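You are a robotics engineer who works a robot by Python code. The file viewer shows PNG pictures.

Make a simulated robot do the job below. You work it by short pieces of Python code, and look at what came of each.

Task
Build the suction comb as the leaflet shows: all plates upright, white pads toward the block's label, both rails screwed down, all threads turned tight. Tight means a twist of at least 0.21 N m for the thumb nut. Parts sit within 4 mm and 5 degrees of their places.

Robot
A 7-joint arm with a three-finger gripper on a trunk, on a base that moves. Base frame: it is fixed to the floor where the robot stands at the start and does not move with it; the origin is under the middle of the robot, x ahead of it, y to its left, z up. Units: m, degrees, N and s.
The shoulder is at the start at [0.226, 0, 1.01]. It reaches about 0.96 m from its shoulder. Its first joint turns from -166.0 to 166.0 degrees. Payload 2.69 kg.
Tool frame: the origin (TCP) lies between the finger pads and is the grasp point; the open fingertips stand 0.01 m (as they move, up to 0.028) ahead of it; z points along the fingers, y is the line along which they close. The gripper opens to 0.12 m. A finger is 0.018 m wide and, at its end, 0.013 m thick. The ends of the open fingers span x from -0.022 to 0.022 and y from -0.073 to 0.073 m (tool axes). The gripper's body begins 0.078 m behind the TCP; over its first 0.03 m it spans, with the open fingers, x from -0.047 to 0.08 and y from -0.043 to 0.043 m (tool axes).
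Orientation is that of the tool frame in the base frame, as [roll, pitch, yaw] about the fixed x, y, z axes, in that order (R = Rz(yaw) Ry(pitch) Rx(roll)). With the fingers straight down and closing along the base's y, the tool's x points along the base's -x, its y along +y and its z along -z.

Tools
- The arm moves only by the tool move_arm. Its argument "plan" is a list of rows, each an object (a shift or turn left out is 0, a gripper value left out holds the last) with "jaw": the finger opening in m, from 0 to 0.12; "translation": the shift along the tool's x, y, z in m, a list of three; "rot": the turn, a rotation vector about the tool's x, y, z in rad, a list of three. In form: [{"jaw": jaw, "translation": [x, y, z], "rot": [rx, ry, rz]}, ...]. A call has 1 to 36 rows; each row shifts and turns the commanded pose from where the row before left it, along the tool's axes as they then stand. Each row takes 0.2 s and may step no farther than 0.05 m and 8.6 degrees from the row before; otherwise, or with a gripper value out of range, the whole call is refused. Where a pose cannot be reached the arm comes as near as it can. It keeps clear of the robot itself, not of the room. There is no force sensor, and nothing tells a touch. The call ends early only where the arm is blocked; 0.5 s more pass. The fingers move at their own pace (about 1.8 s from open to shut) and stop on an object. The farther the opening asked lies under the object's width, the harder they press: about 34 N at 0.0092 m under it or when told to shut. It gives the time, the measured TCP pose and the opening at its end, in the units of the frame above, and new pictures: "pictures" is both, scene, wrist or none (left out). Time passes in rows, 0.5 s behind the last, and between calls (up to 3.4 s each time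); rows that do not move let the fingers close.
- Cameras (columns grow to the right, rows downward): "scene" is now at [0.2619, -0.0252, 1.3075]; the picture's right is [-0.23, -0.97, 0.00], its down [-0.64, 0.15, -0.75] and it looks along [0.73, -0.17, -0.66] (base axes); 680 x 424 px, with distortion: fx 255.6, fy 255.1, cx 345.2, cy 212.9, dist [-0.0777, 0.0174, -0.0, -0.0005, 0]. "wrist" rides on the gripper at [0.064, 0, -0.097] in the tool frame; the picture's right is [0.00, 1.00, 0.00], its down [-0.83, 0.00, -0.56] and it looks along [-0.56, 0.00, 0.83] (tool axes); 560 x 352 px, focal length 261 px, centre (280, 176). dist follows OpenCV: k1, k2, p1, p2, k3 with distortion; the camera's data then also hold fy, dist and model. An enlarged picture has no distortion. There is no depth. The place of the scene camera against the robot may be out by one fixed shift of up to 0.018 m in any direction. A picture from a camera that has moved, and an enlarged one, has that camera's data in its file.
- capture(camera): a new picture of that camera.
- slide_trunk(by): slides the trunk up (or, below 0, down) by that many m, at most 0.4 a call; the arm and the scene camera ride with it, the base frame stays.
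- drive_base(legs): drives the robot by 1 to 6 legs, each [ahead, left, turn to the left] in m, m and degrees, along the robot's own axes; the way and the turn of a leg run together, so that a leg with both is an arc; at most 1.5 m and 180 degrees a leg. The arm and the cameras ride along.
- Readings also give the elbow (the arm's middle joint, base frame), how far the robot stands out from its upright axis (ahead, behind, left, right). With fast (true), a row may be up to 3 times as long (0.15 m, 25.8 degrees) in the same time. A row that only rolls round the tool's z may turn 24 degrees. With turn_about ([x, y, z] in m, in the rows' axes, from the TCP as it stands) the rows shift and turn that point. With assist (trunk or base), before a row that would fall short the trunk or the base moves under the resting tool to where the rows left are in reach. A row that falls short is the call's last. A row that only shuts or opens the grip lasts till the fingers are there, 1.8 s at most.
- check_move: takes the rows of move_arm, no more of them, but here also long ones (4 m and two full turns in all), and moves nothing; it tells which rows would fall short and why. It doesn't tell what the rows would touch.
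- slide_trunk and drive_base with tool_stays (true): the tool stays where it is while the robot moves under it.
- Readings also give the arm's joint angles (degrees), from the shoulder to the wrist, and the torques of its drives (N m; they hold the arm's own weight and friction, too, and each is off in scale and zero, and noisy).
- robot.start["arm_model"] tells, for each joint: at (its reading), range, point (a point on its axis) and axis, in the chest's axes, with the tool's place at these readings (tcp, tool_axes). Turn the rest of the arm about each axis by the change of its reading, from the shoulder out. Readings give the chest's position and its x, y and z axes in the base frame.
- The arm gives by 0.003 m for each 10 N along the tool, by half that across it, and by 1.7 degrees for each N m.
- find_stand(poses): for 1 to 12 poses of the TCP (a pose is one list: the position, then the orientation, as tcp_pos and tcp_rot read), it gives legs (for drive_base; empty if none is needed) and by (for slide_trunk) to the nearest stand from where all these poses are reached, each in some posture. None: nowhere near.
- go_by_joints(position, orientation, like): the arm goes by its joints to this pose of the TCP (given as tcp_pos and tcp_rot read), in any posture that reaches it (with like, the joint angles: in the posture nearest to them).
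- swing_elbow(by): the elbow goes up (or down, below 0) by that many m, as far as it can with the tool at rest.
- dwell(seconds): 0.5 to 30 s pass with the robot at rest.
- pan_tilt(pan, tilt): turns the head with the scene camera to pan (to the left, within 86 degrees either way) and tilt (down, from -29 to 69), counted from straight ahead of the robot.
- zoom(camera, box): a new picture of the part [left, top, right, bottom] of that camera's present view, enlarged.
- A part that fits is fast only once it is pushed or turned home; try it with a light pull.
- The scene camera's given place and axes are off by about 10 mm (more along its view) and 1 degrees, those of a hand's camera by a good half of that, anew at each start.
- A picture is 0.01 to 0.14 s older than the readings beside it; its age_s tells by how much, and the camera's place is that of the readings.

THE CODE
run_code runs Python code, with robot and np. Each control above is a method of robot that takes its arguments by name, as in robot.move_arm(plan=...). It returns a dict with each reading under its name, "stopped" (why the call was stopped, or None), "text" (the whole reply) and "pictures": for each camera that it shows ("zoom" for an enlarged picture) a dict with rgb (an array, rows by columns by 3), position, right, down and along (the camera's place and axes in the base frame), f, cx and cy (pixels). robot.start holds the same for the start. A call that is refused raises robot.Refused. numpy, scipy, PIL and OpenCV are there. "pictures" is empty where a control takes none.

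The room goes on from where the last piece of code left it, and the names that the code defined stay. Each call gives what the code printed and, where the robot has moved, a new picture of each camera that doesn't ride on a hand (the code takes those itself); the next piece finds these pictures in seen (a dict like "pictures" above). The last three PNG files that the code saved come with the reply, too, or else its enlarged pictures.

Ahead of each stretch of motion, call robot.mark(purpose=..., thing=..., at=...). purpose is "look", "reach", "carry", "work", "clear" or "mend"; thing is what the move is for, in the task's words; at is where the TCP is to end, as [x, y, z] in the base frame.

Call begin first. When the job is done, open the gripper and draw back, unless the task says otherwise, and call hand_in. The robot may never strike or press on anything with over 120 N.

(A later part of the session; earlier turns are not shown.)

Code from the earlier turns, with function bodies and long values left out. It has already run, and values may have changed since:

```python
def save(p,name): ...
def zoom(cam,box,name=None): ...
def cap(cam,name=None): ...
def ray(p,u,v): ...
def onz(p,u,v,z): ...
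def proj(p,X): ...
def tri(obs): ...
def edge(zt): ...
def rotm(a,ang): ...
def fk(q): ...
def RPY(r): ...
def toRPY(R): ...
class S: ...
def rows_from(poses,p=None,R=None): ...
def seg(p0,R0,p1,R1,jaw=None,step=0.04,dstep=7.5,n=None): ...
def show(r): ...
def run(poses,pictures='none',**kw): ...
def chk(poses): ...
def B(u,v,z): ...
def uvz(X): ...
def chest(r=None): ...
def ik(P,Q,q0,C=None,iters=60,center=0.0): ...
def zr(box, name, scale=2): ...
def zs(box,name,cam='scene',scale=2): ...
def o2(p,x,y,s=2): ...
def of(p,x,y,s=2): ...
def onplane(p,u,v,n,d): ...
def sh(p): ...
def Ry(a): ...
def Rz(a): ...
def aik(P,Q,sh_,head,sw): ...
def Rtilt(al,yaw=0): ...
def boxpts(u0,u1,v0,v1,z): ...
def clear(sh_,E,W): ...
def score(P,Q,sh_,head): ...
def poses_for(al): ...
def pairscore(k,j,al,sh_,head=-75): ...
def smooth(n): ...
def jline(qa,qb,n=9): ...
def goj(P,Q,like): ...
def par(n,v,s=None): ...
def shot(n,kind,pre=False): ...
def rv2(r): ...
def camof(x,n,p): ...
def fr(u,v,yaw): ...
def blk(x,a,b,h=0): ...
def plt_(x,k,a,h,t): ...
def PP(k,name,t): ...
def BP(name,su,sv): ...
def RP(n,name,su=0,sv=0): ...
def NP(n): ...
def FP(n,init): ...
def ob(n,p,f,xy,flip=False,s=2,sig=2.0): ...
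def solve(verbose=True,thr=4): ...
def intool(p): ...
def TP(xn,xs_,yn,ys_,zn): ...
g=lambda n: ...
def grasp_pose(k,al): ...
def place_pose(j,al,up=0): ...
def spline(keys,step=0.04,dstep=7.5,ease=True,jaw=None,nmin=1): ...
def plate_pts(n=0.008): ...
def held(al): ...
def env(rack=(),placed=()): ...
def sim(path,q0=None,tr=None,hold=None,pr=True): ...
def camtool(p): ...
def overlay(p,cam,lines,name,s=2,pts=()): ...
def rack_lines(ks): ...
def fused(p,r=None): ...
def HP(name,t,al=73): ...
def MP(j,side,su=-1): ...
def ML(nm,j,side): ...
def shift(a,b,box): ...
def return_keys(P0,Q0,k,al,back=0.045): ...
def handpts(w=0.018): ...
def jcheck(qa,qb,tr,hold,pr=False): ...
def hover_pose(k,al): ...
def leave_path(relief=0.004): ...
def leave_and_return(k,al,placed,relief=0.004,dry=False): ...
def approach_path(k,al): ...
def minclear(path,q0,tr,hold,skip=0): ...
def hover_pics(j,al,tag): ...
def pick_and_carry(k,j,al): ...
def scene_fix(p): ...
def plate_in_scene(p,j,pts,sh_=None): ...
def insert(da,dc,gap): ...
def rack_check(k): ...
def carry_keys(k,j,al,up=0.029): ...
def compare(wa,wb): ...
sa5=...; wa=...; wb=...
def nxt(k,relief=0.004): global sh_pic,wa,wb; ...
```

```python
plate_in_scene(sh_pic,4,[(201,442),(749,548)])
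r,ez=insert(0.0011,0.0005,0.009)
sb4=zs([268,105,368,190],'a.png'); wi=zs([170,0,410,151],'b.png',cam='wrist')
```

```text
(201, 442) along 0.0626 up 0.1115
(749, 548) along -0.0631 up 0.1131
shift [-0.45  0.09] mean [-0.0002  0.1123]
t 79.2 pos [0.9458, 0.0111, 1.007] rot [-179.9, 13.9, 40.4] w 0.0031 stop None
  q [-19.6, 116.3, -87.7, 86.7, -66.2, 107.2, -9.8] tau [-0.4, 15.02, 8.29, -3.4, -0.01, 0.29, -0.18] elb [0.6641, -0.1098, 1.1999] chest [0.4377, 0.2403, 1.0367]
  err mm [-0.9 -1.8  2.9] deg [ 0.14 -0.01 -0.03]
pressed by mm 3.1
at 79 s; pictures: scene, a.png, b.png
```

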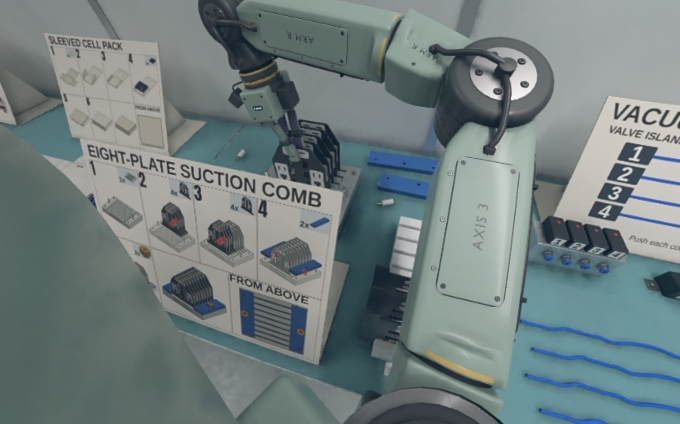

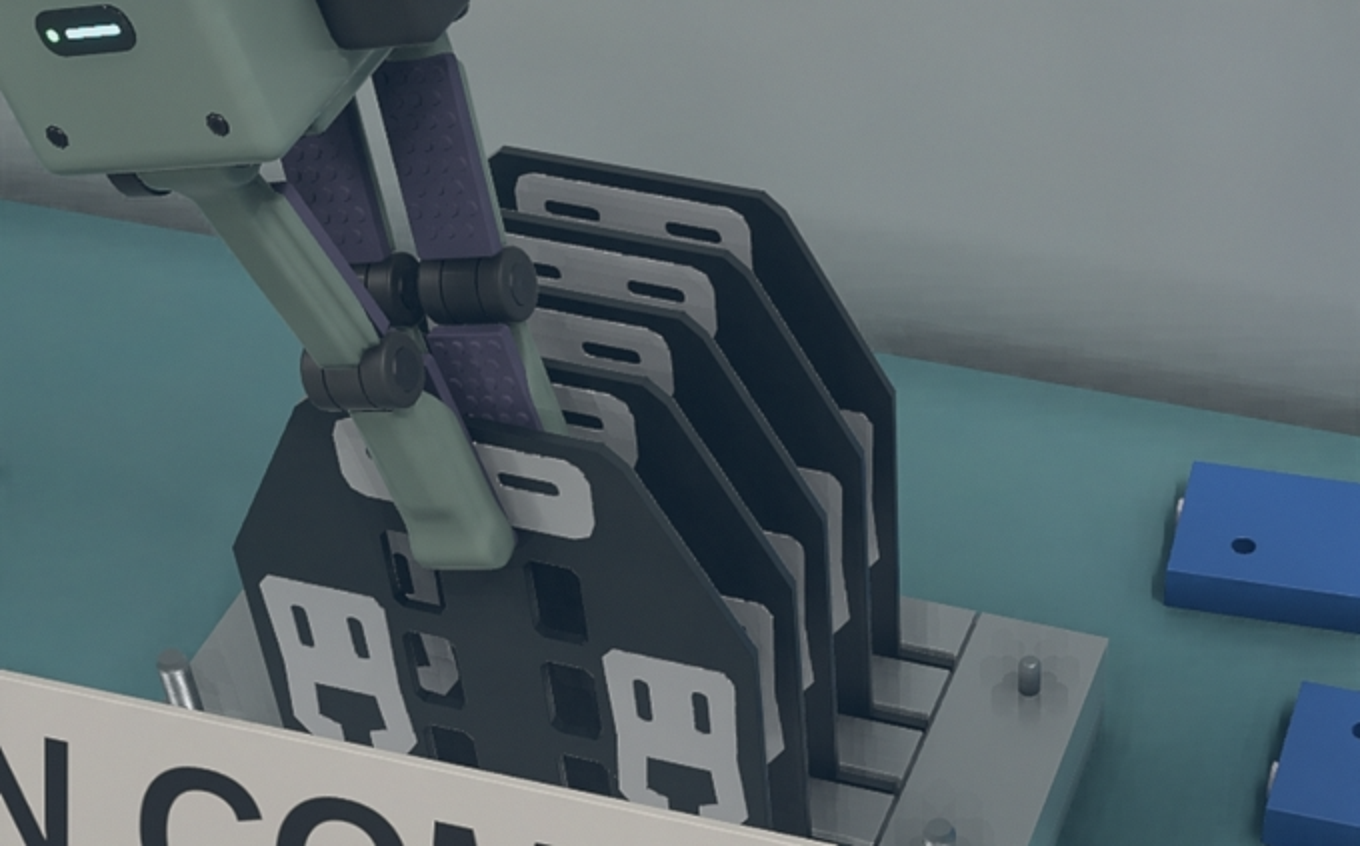

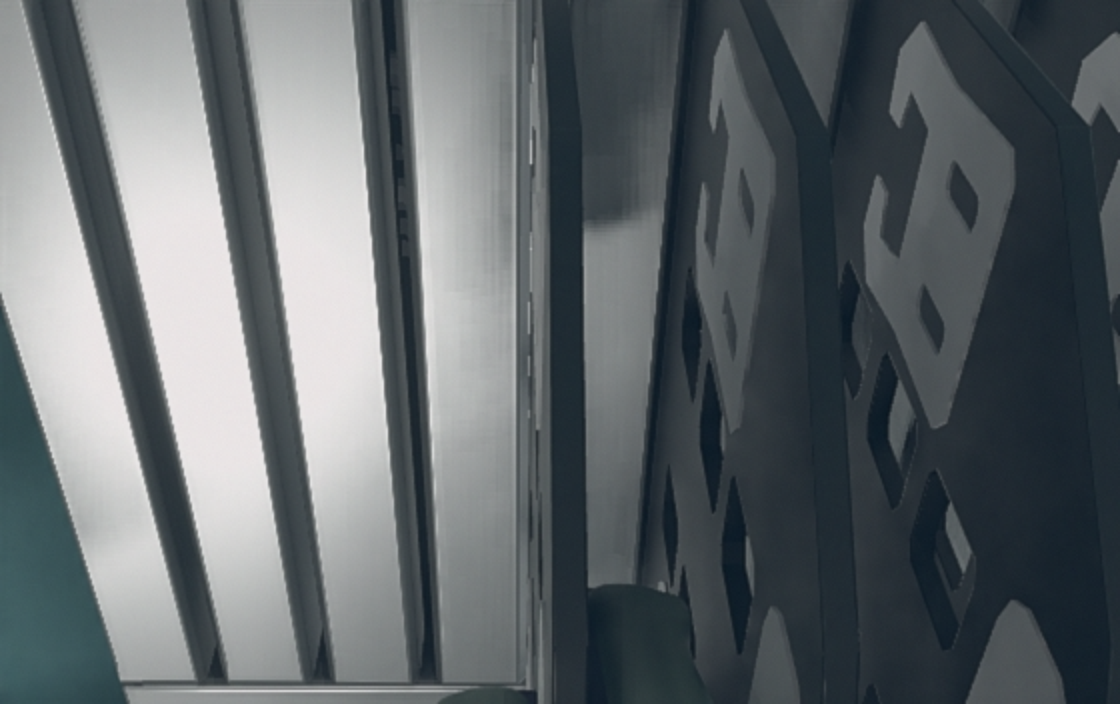

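```python
DPL=B(0.0014,0.0,-0.0005)
nxt(3,relief=0.003)
```

```text
joint way (np.float64(0.027), np.float64(0.048), np.float64(0.025)) [ -6. 119. -77.  93. -62. 107. -13.] [  86.  117.  -96.  114.    3.   89. -106.] 7.226547111935832e-06
every row is in reach
t 80.8 pos [0.8984, -0.0222, 1.0629] rot [179.8, 7.0, 40.5] w 0.018 stop None
  q [-5.8, 118.9, -77.1, 92.8, -61.8, 106.8, -12.9] tau [-0.65, 14.29, 8.89, -4.1, 0.04, 0.25, -0.1] elb [0.592, -0.1415, 1.2176] chest [0.4377, 0.2401, 1.0366]
  err mm [ 0.   0.8 -0.2] deg [-0.15 -0.13  0.11]
t 84.5 pos [0.5116, -0.14, 1.0338] rot [-179.6, -70.0, 40.6] w 0.018 stop None
  q [86.8, 111.7, -92.2, 114.2, -1.0, 88.9, -100.7] tau [-0.45, 11.86, 9.24, -2.55, 1.64, 0.34, -0.2] elb [0.1486, 0.0142, 1.1679] chest [0.4379, 0.2404, 1.0368]
  err mm [-0.3  0.2  0.7] deg [ 0.1   0.09 -0.33]
arm 0.089 part [0.061 0.043 0.026 0.009 0.008 0.008 0.008] hand 0.015 err 0.0000 elbow z 1.11 [  90.  103. -104.  128.   -9.   78. -106.]
arm 0.049 part [0.017 0.033 0.034 0.03  0.027 0.024 0.023 0.022 0.022 0.023 0.023 0.024 0.031 0.029 0.028 0.026 0.02  0.009] hand 0.007 err 0.0000 elbow z 1.12 [-19. 122. -88.  88. -60. 107.  -9.]
t 86.9 pos [0.5353, -0.0678, 0.9387] rot [179.4, -76.1, 41.9] w 0.0032 stop None
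  q [91.0, 98.9, -101.6, 128.6, -11.7, 78.3, -102.5] tau [-0.02, 10.89, 8.62, 0.4, 1.59, 0.37, -0.14] elb [0.1227, 0.0314, 1.0874] chest [0.437, 0.2386, 1.0375]
  err mm [-0.7 -0.1  0.6] deg [-0.04 -0.17  0.01]
every row is in reach
t 91.2 pos [0.9315, 0.0304, 1.0373] rot [179.9, 14.0, 40.5] w 0.0032 stop None
  q [-19.3, 118.5, -84.3, 88.1, -63.2, 109.7, -7.1] tau [0.14, 15.78, 9.84, -3.91, -0.01, 0.33, -0.18] elb [0.6593, -0.1025, 1.214] chest [0.4369, 0.2386, 1.0374]
  err mm [ 1.3 -0.3  0.4] deg [-0.07 -0.06  0.11]
slots end [ 0.71 13.11  0.89] plate t [0.46 0.05 0.95] plate T [ 2.16 -4.01  0.87]
at 91 s; pictures: scene, a.png, b.png, c.png
```

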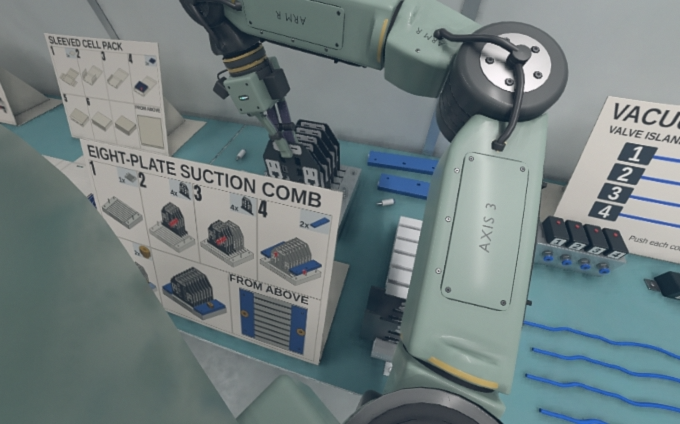

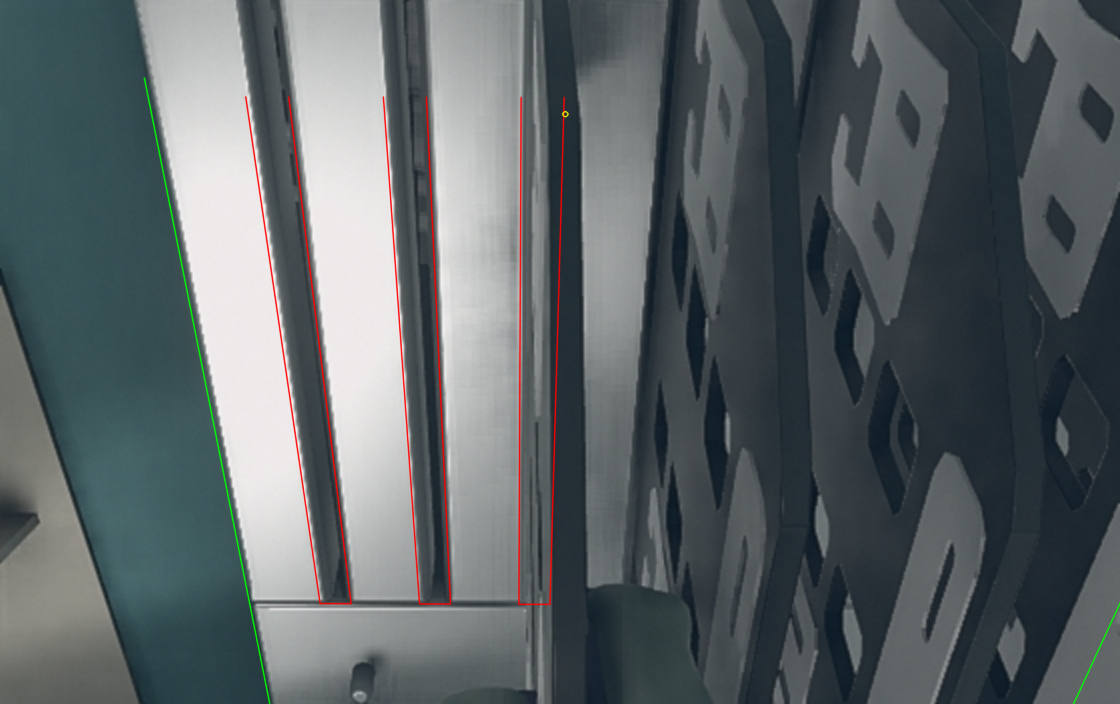

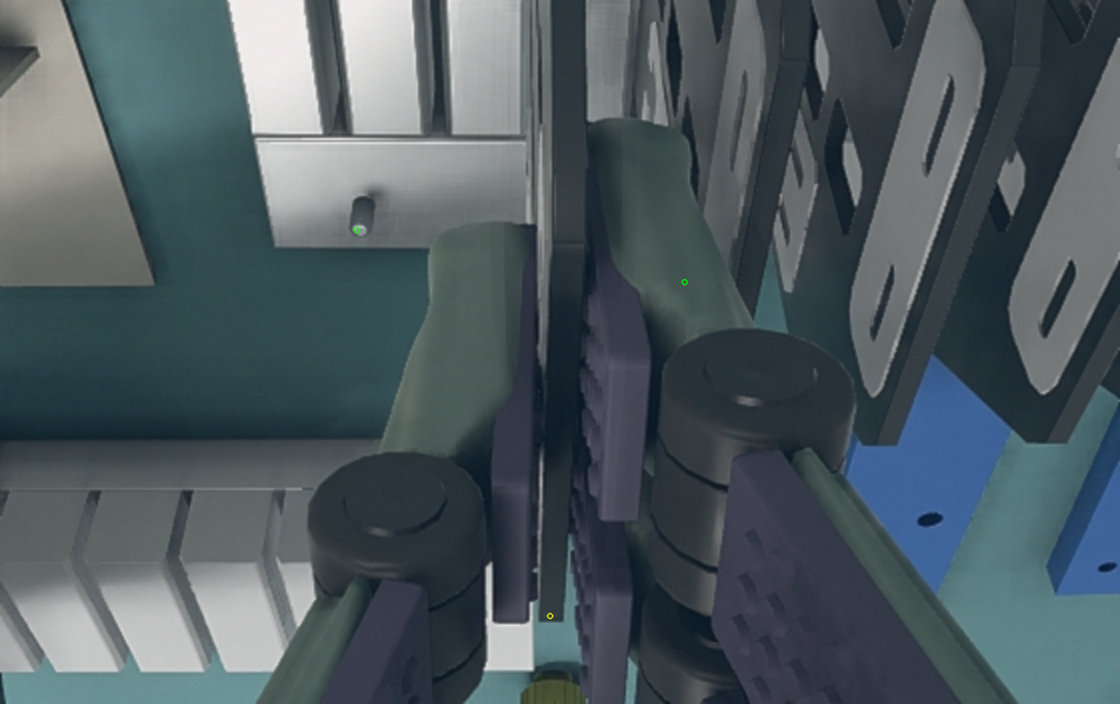

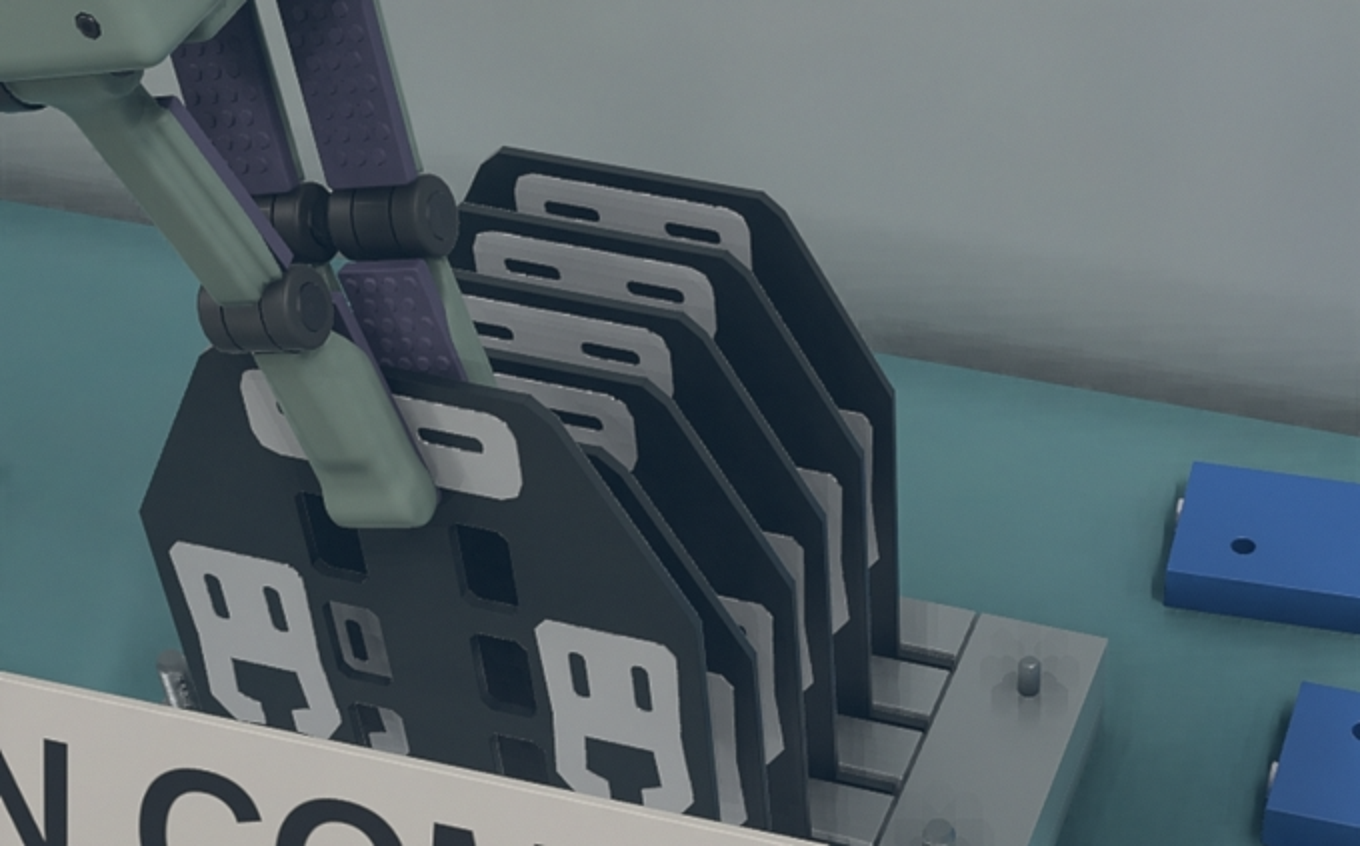

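```python
plate_in_scene(sh_pic,3,[(139,513),(696,623)])
```

```text
(139, 513) along 0.0649 up 0.1106
(696, 623) along -0.0603 up 0.1126
shift [-0.52  0.86] mean [0.0023 0.1116]
at 91 s; pictures: none, as the robot has not moved
```

```python
r,ez=insert(-0.0023,0.0,0.0088)
sb3=zs([268,105,368,190],'a.png'); wi=zs([170,0,410,151],'b.png',cam='wrist')
```

```text
t 92.6 pos [0.9302, 0.0302, 1.0076] rot [179.9, 14.0, 40.6] w 0.0032 stop None
  q [-18.3, 116.5, -85.7, 91.4, -64.8, 107.0, -5.9] tau [1.03, 13.12, 6.33, -3.25, -0.16, 0.78, -0.07] elb [0.6612, -0.1124, 1.1991] chest [0.4369, 0.2391, 1.0377]
  err mm [1.7 1.  3.3] deg [-0.07 -0.06  0.21]
pressed by mm 3.5
at 93 s; pictures: scene, a.png, b.png
```

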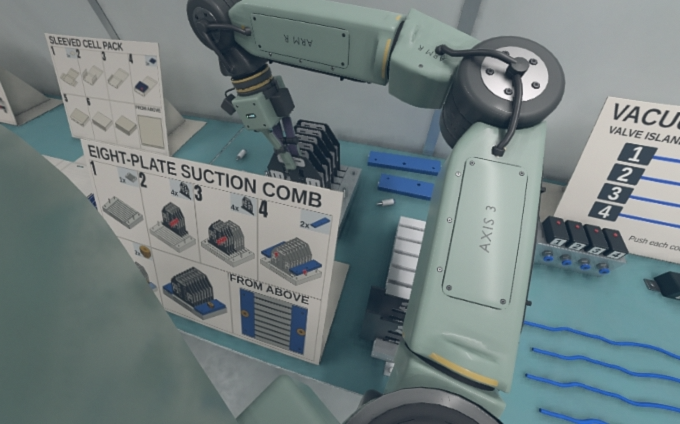

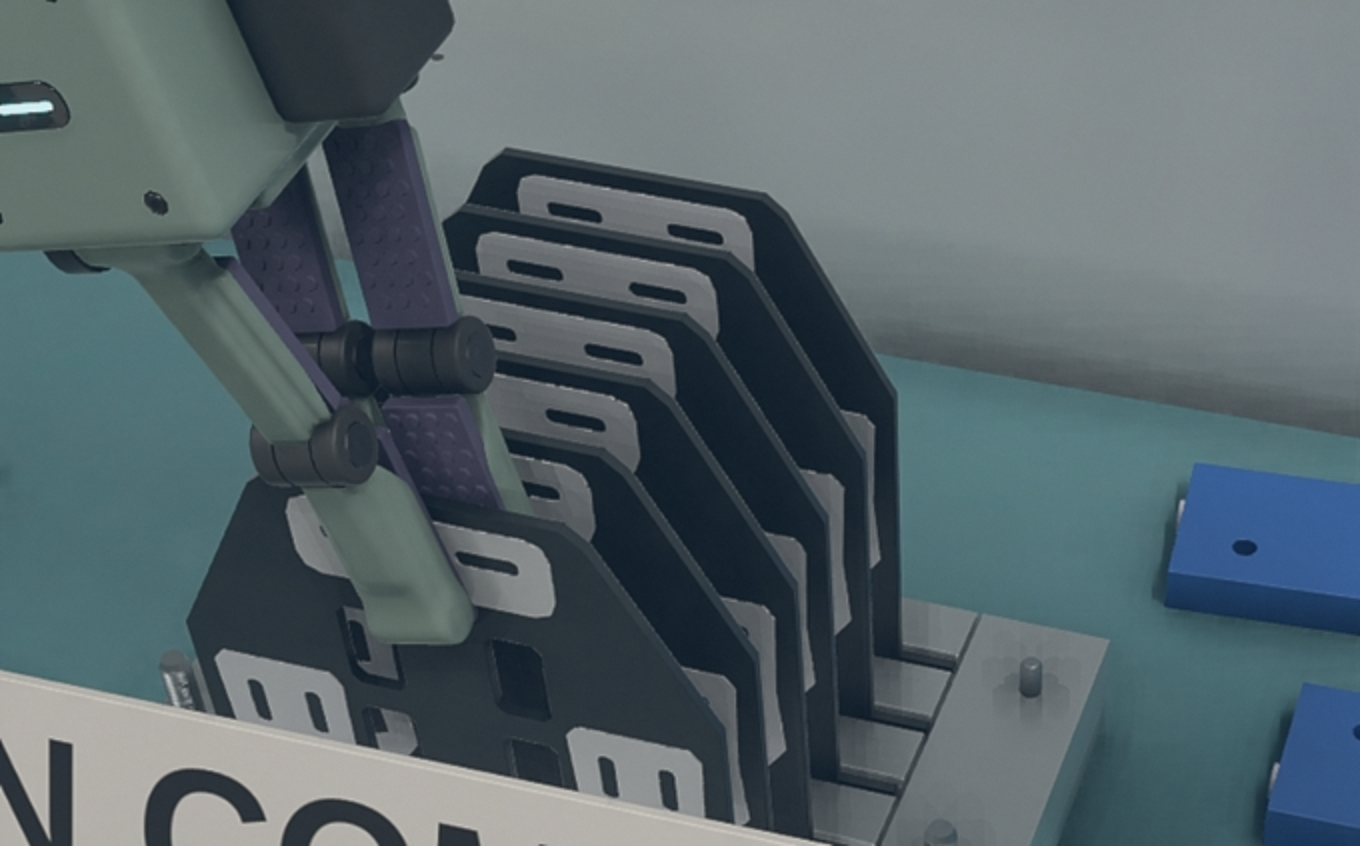

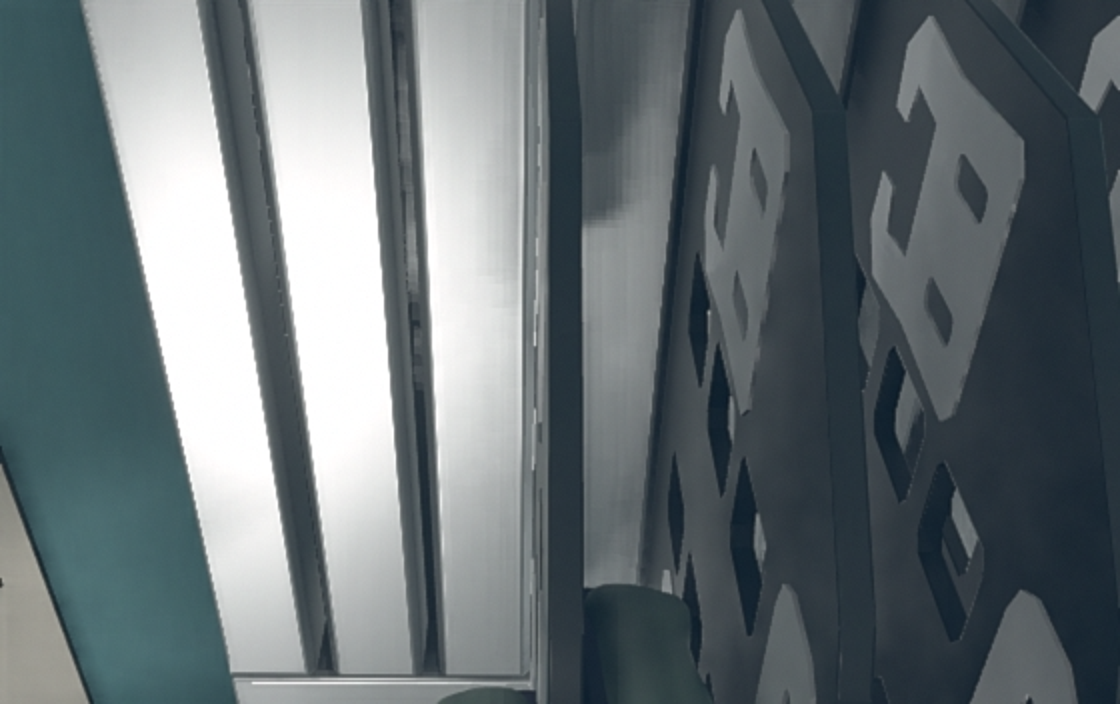

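```python
DPL=B(0.0006,0.0,-0.0005)
nxt(2,relief=0.003)
```

```text
joint way (np.float64(0.03), np.float64(0.049), np.float64(0.024)) [ -4. 119. -75.  97. -60. 107.  -9.] [  92.  117.  -95.  118.    2.   90. -107.] 5.862374063730117e-06
every row is in reach
t 94.1 pos [0.8811, -0.0072, 1.0653] rot [179.5, 6.7, 40.5] w 0.0178 stop None
  q [-3.8, 118.6, -74.1, 97.7, -60.6, 106.8, -9.3] tau [0.18, 13.32, 9.11, -4.37, 0.06, 0.24, -0.18] elb [0.5837, -0.1484, 1.2177] chest [0.437, 0.2387, 1.0374]
  err mm [ 0.9 -0.5  2. ] deg [-0.18 -0.55  0.15]
t 98.2 pos [0.4912, -0.1161, 1.0328] rot [-179.7, -70.2, 41.0] w 0.0178 stop None
  q [92.3, 111.3, -90.8, 117.5, -1.7, 90.7, -101.2] tau [0.36, 11.03, 9.39, -2.2, 1.57, 0.34, -0.1] elb [0.1385, 0.0466, 1.1666] chest [0.4389, 0.2396, 1.0361]
  err mm [ 0.4  0.  -0.3] deg [ 0.21 -0.08 -0.03]
arm 0.088 part [0.061 0.043 0.026 0.009 0.008 0.008 0.008] hand 0.015 err 0.0000 elbow z 1.11 [  96.  103. -103.  132.  -11.   80. -106.]
arm 0.049 part [0.016 0.033 0.034 0.031 0.027 0.024 0.023 0.022 0.022 0.022 0.023 0.024 0.031 0.029 0.028 0.026 0.02  0.009] hand 0.007 err 0.0000 elbow z 1.12 [-18. 122. -86.  93. -59. 106.  -5.]
t 100.7 pos [0.5154, -0.0437, 0.9387] rot [179.3, -76.2, 41.8] w 0.0035 stop None
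  q [97.0, 99.0, -102.0, 131.8, -13.1, 80.6, -103.3] tau [0.09, 11.32, 8.09, 0.34, 1.7, 0.38, -0.2] elb [0.1117, 0.0681, 1.09] chest [0.4379, 0.2385, 1.0385]
  err mm [0.5 0.  0.6] deg [ 0.01 -0.26 -0.19]
every row is in reach
t 105.0 pos [0.916, 0.0478, 1.0388] rot [-179.9, 14.1, 40.5] w 0.0035 stop None
  q [-18.4, 120.5, -84.1, 91.8, -60.2, 108.2, -4.4] tau [0.31, 14.43, 9.41, -3.94, -0.09, 0.33, -0.1] elb [0.6523, -0.1013, 1.2217] chest [0.4379, 0.2398, 1.0364]
  err mm [ 2.  -0.6  1.9] deg [0.01 0.14 0.07]
slots end [-2.95  4.29  0.94] plate t [-0.11  3.39  0.85] plate T [-0.1  50.    0.87]
at 105 s; pictures: scene, a.png, b.png, c.png
```

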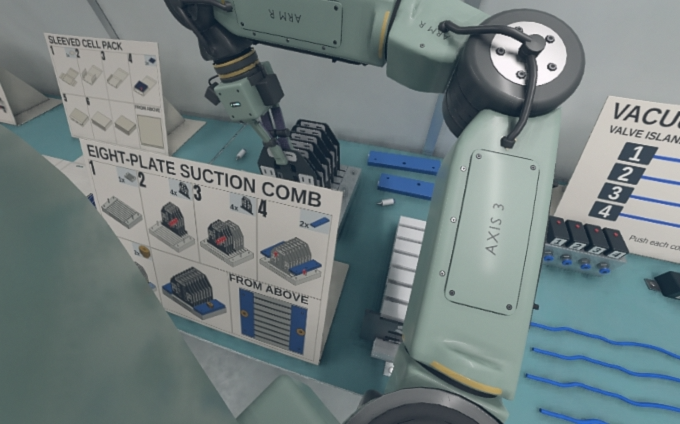

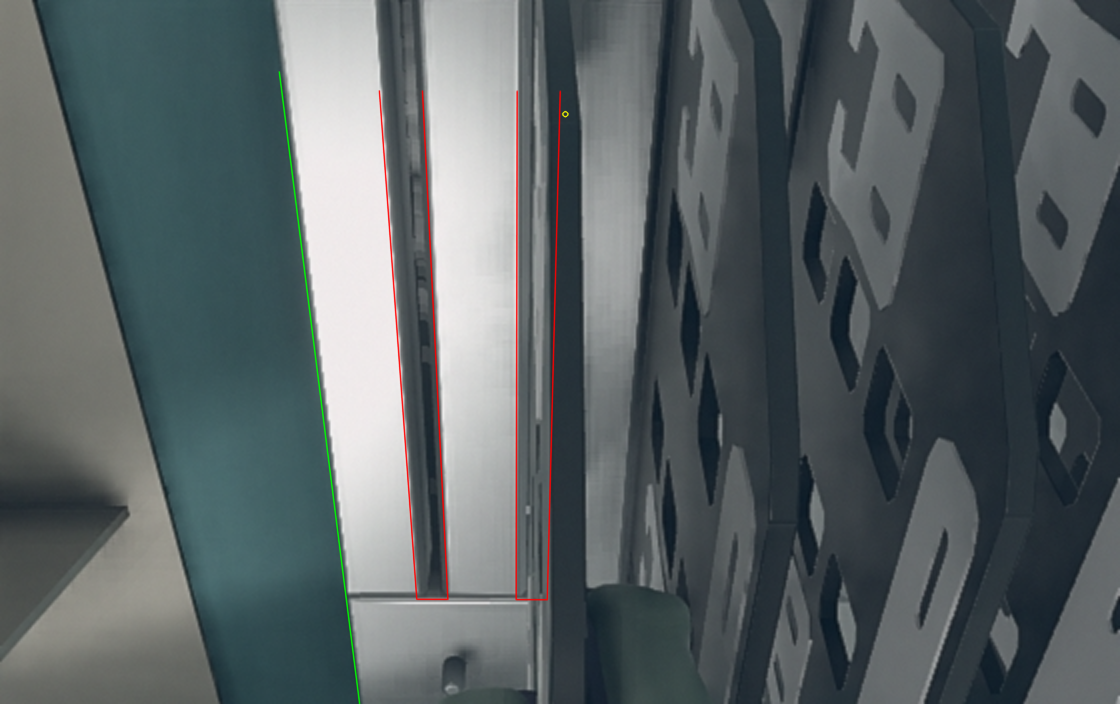

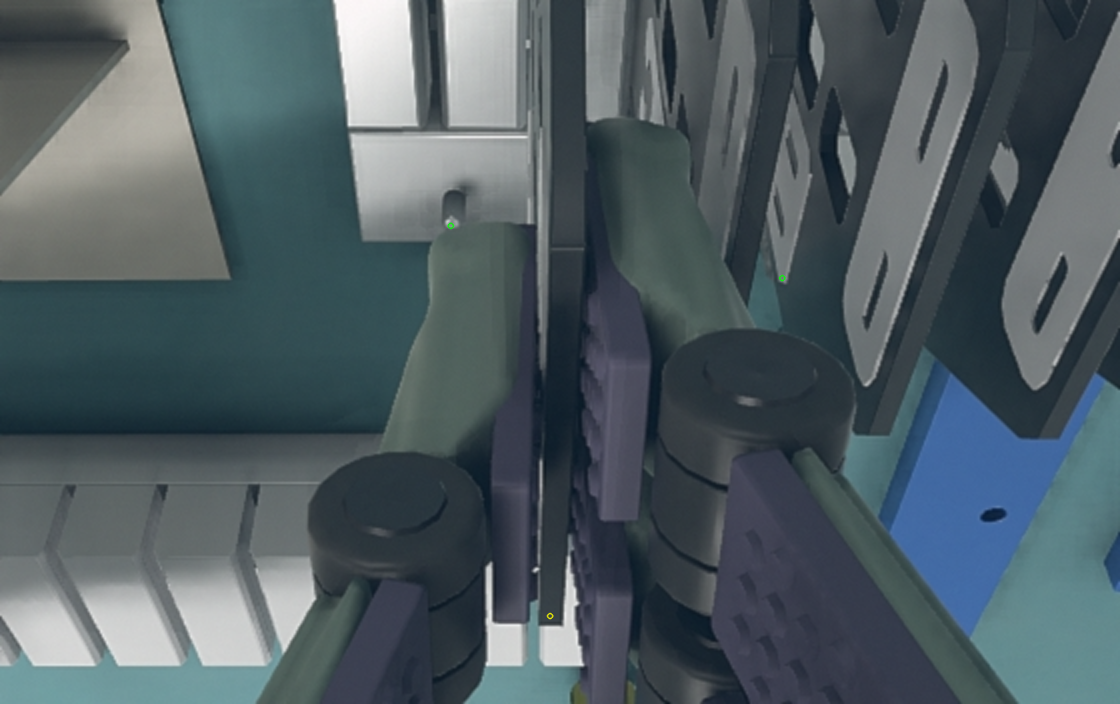

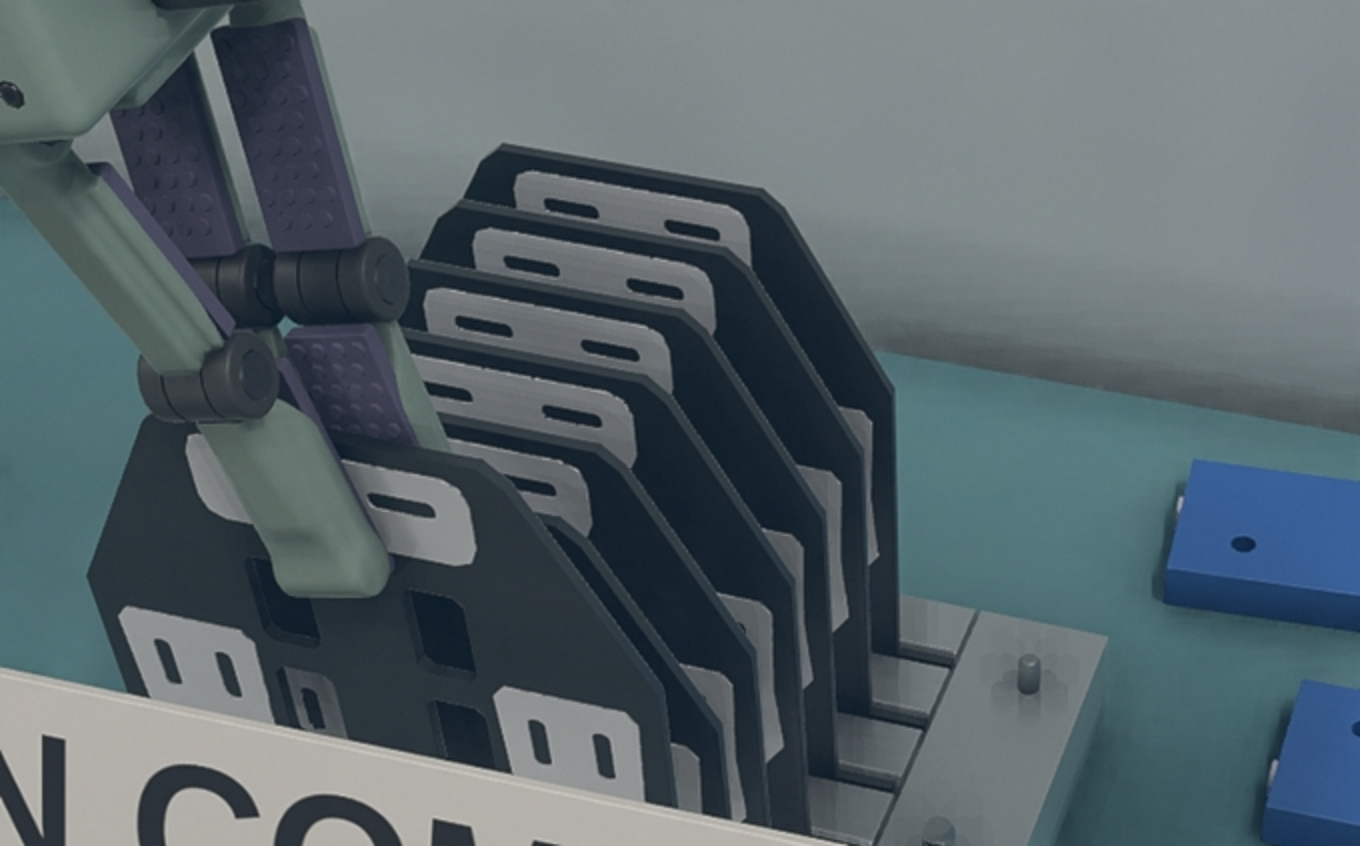

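```python
plate_in_scene(sh_pic,2,[(87,576),(661,692)])
r,ez=insert(-0.0003,-0.0006,0.0092)
sb2=zs([258,115,358,200],'a.png'); wi=zs([170,0,410,151],'b.png',cam='wrist')
```

```text
(87, 576) along 0.0631 up 0.1130
(661, 692) along -0.0623 up 0.1153
shift [-0.43 -1.24] mean [0.0004 0.1141]
t 106.7 pos [0.9131, 0.0486, 1.007] rot [-180.0, 14.0, 40.4] w 0.0035 stop None
  q [-17.6, 118.5, -85.6, 95.4, -61.9, 105.2, -2.7] tau [-0.03, 12.29, 7.32, -2.16, 0.14, -0.18, -0.1] elb [0.6526, -0.1084, 1.2113] chest [0.4375, 0.2399, 1.0366]
  err mm [-0.3 -0.1  3.1] deg [ 0.    0.   -0.01]
pressed by mm 3.6
at 107 s; pictures: scene, a.png, b.png
```

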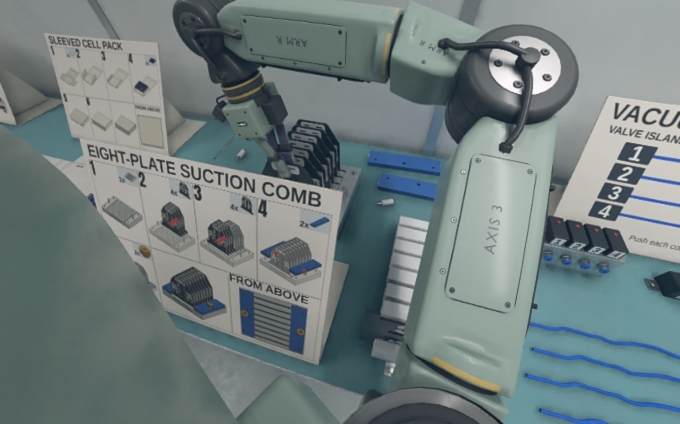

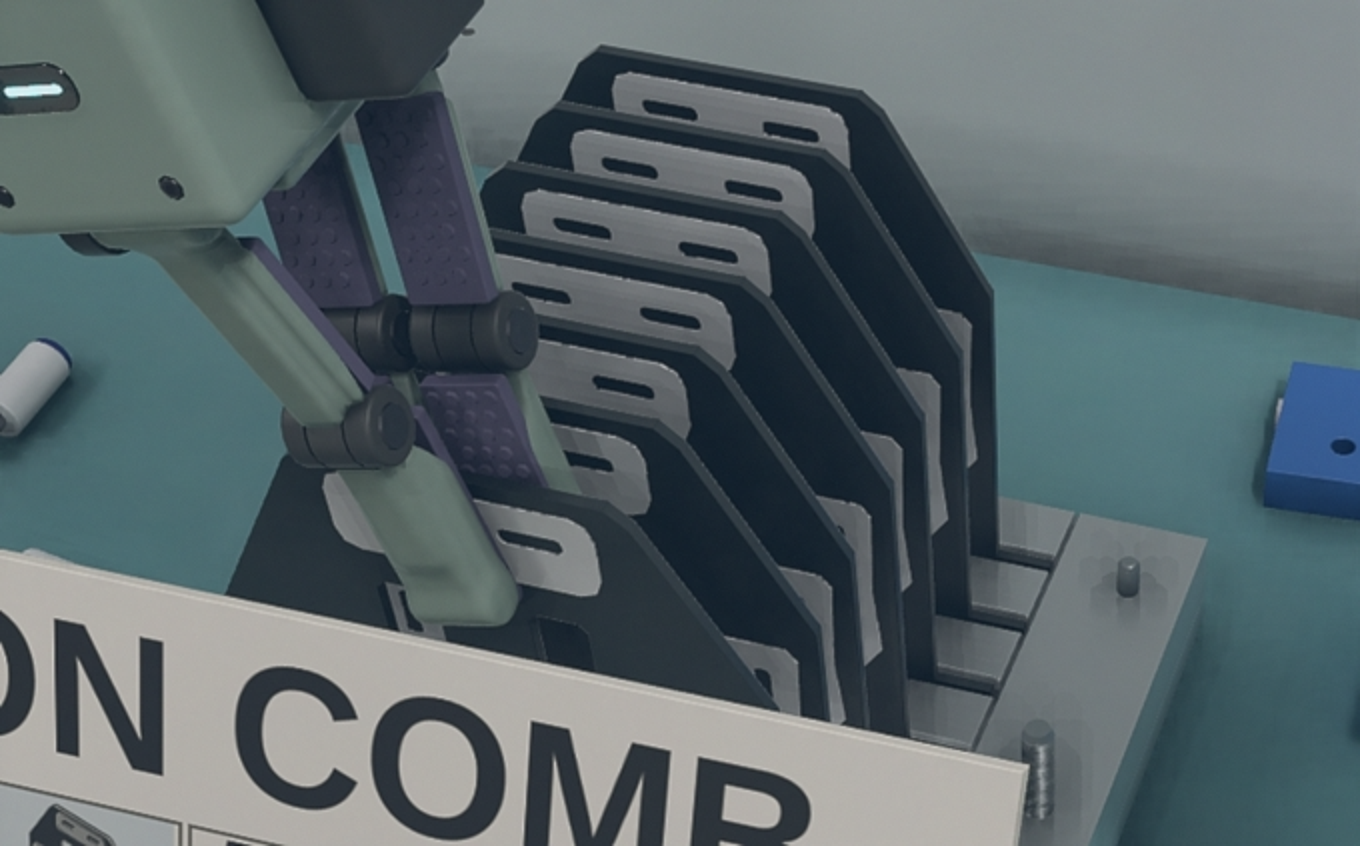

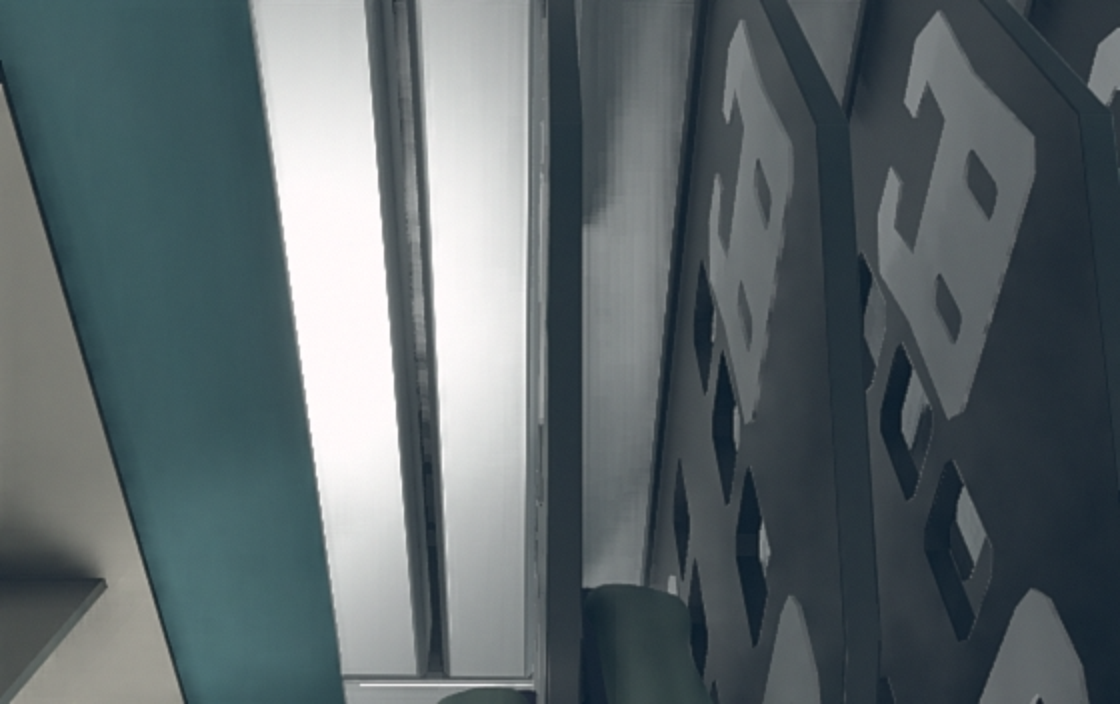

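```python
DPL=B(0.0005,-0.0002,-0.0005)
nxt(1,relief=0.003)
```

```text
joint way (np.float64(0.03), np.float64(0.052), np.float64(0.024)) [ -3. 120. -74. 101. -58. 105.  -7.] [  97.  118.  -94.  120.    1.   93. -109.] 5.718156159543398e-06
every row is in reach
t 108.4 pos [0.8651, 0.0139, 1.0639] rot [179.7, 6.6, 40.5] w 0.0182 stop None
  q [-3.6, 117.2, -71.3, 101.6, -59.8, 107.5, -4.6] tau [-0.77, 13.13, 9.15, -4.13, 0.05, 0.26, -0.15] elb [0.5864, -0.1496, 1.2084] chest [0.4377, 0.2384, 1.0371]
  err mm [-0.   1.1  1. ] deg [ 0.03 -0.5   0.13]
t 112.6 pos [0.4688, -0.0922, 1.0336] rot [179.8, -70.0, 41.7] w 0.0182 stop None
  q [97.8, 111.6, -89.8, 120.3, -2.1, 93.2, -102.6] tau [-0.53, 10.77, 8.42, -2.84, 1.53, 0.39, -0.15] elb [0.1297, 0.0748, 1.1697] chest [0.4379, 0.2385, 1.0375]
  err mm [-0.9 -0.1  0.5] deg [-0.05 -0.05  0.2 ]
arm 0.091 part [0.129 0.11  0.089 0.066 0.039 0.027 0.027] hand 0.027 err 0.0000 elbow z 1.11 [ 102.  103. -103.  134.  -12.   83. -107.]
arm 0.091 part [0.016 0.033 0.034 0.03  0.027 0.025 0.023 0.022 0.022 0.022 0.023 0.024 0.031 0.03  0.028 0.025 0.015 0.009] hand 0.007 err 0.0000 elbow z 1.12 [-17. 123. -84.  96. -57. 106.  -1.]
t 115.1 pos [0.4931, -0.0189, 0.9379] rot [179.8, -76.0, 41.6] w 0.0034 stop None
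  q [102.8, 99.5, -101.6, 134.4, -14.1, 83.8, -103.9] tau [-0.05, 10.6, 7.98, 0.65, 1.7, 0.41, -0.14] elb [0.1054, 0.1071, 1.0904] chest [0.4379, 0.2385, 1.0377]
  err mm [-0.6  0.8 -0.2] deg [-0.04 -0.03  0.1 ]
every row is in reach
t 119.4 pos [0.8995, 0.0678, 1.0383] rot [-180.0, 14.1, 40.1] w 0.0034 stop None
  q [-17.7, 120.7, -82.3, 95.8, -58.7, 107.7, -0.2] tau [0.21, 13.52, 9.65, -4.05, -0.1, 0.28, -0.16] elb [0.6489, -0.1038, 1.226] chest [0.4388, 0.2394, 1.0374]
  err mm [1.2 1.  1.4] deg [-0.06  0.08 -0.31]
slots end [ -5.3  -50.     0.36] plate t [0.2  2.45 0.95] plate T [-0.04 50.    0.83]
at 119 s; pictures: scene, a.png, b.png, c.png
```

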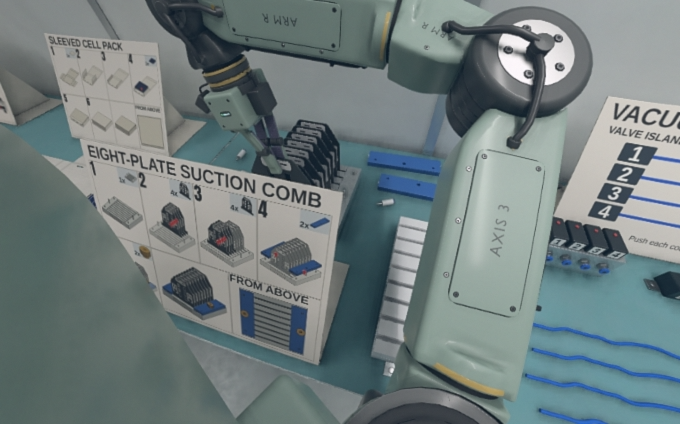

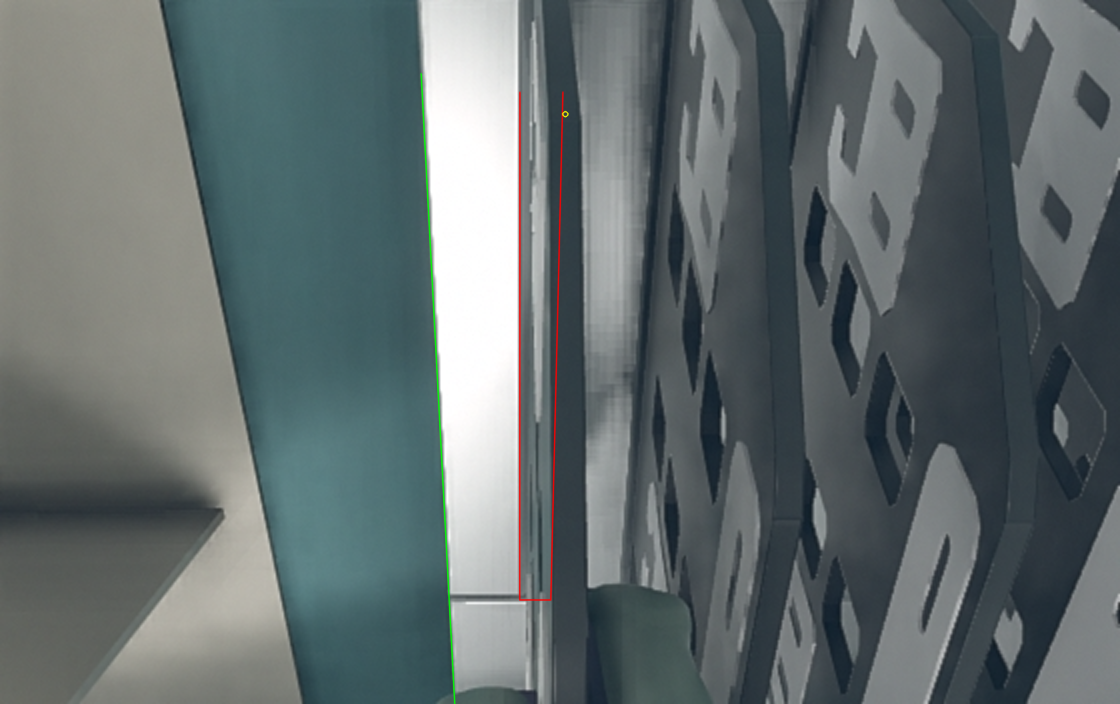

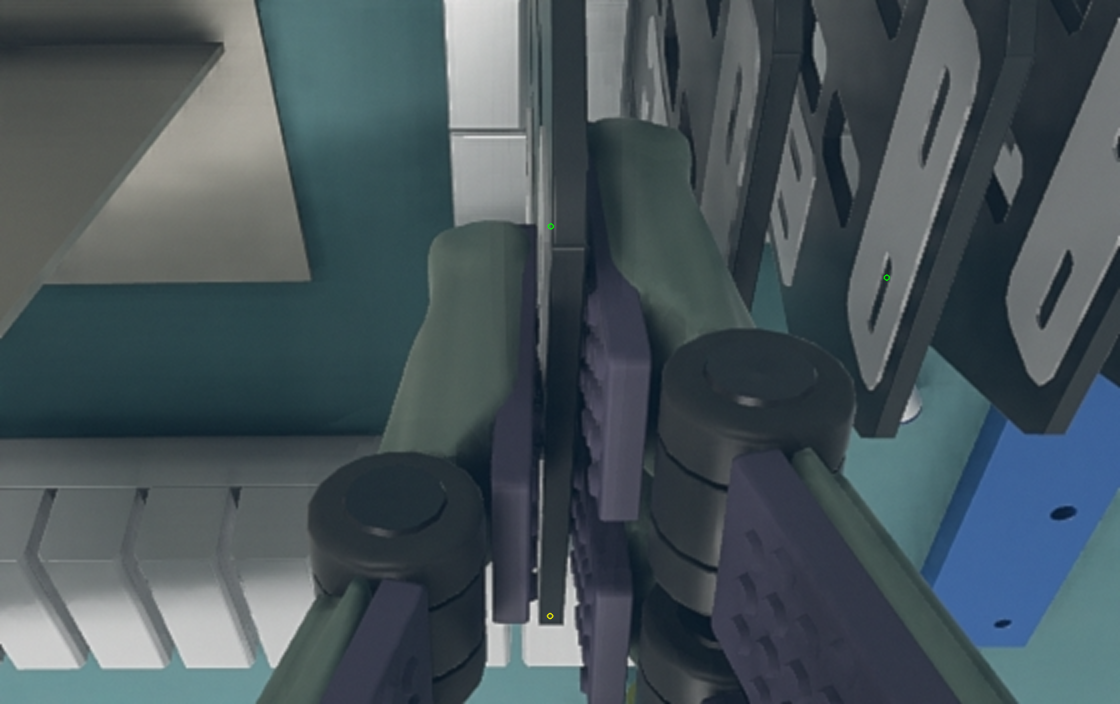

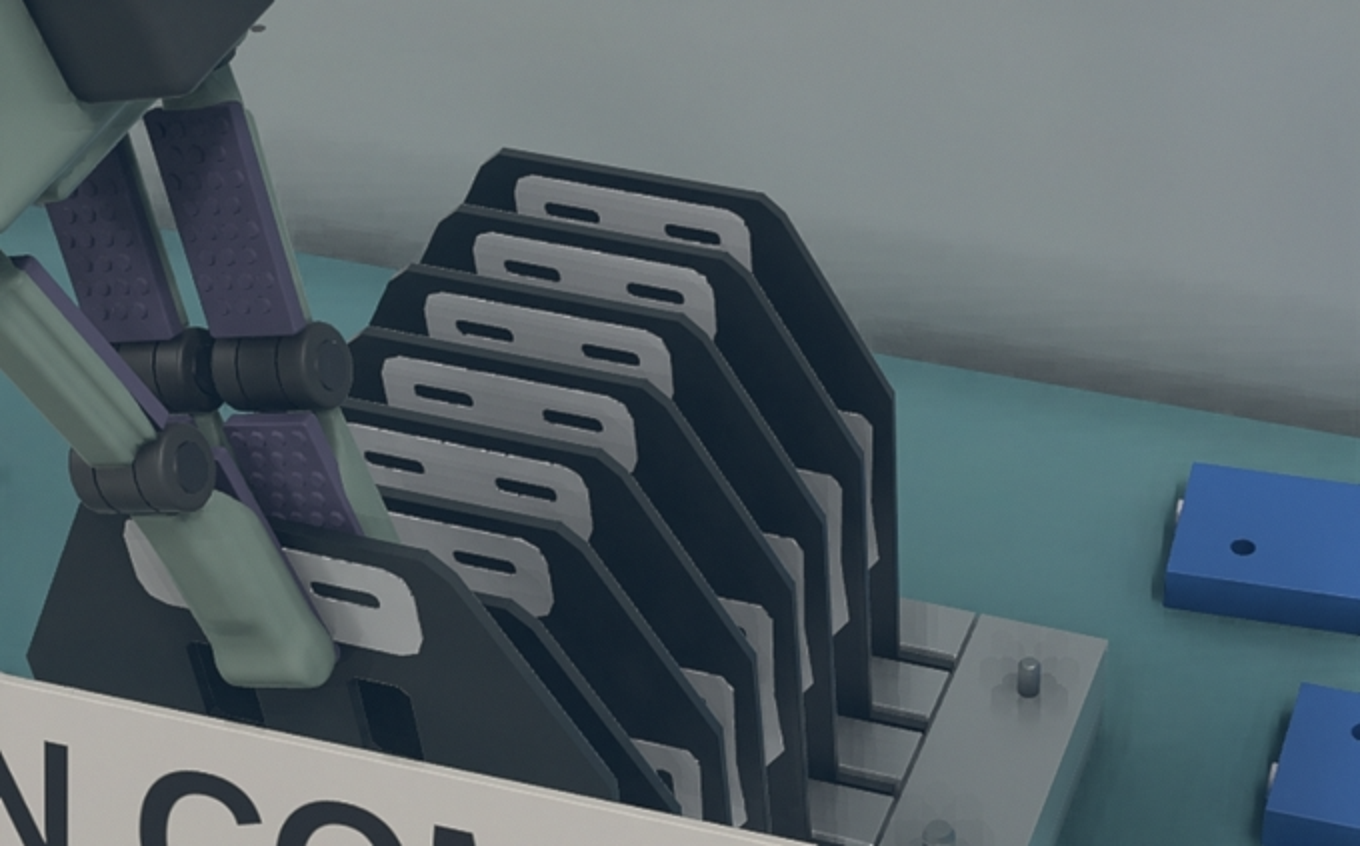

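```python
plate_in_scene(sh_pic,1,[(26,655),(612,780)])
r,ez=insert(-0.0008,-0.0005,0.0092)
sb1=zs([258,115,358,200],'a.png'); wi=zs([170,0,410,151],'b.png',cam='wrist'); cap('wrist','c.png')
```

```text
(26, 655) along 0.0631 up 0.1132
(612, 780) along -0.0616 up 0.1150
shift [-0.91  1.9 ] mean [0.0008 0.1141]
t 120.8 pos [0.8971, 0.0675, 1.0086] rot [179.9, 13.9, 40.3] w 0.0034 stop None
  q [-17.0, 118.7, -84.0, 99.3, -60.5, 104.7, 1.1] tau [0.78, 12.13, 7.12, -2.99, -0.11, 0.5, -0.13] elb [0.6498, -0.1111, 1.2149] chest [0.4388, 0.2396, 1.0376]
  err mm [-0.2  0.9  4.7] deg [-0.01 -0.14 -0.09]
pressed by mm 4.0
at 121 s; pictures: scene, a.png, b.png, c.png
```

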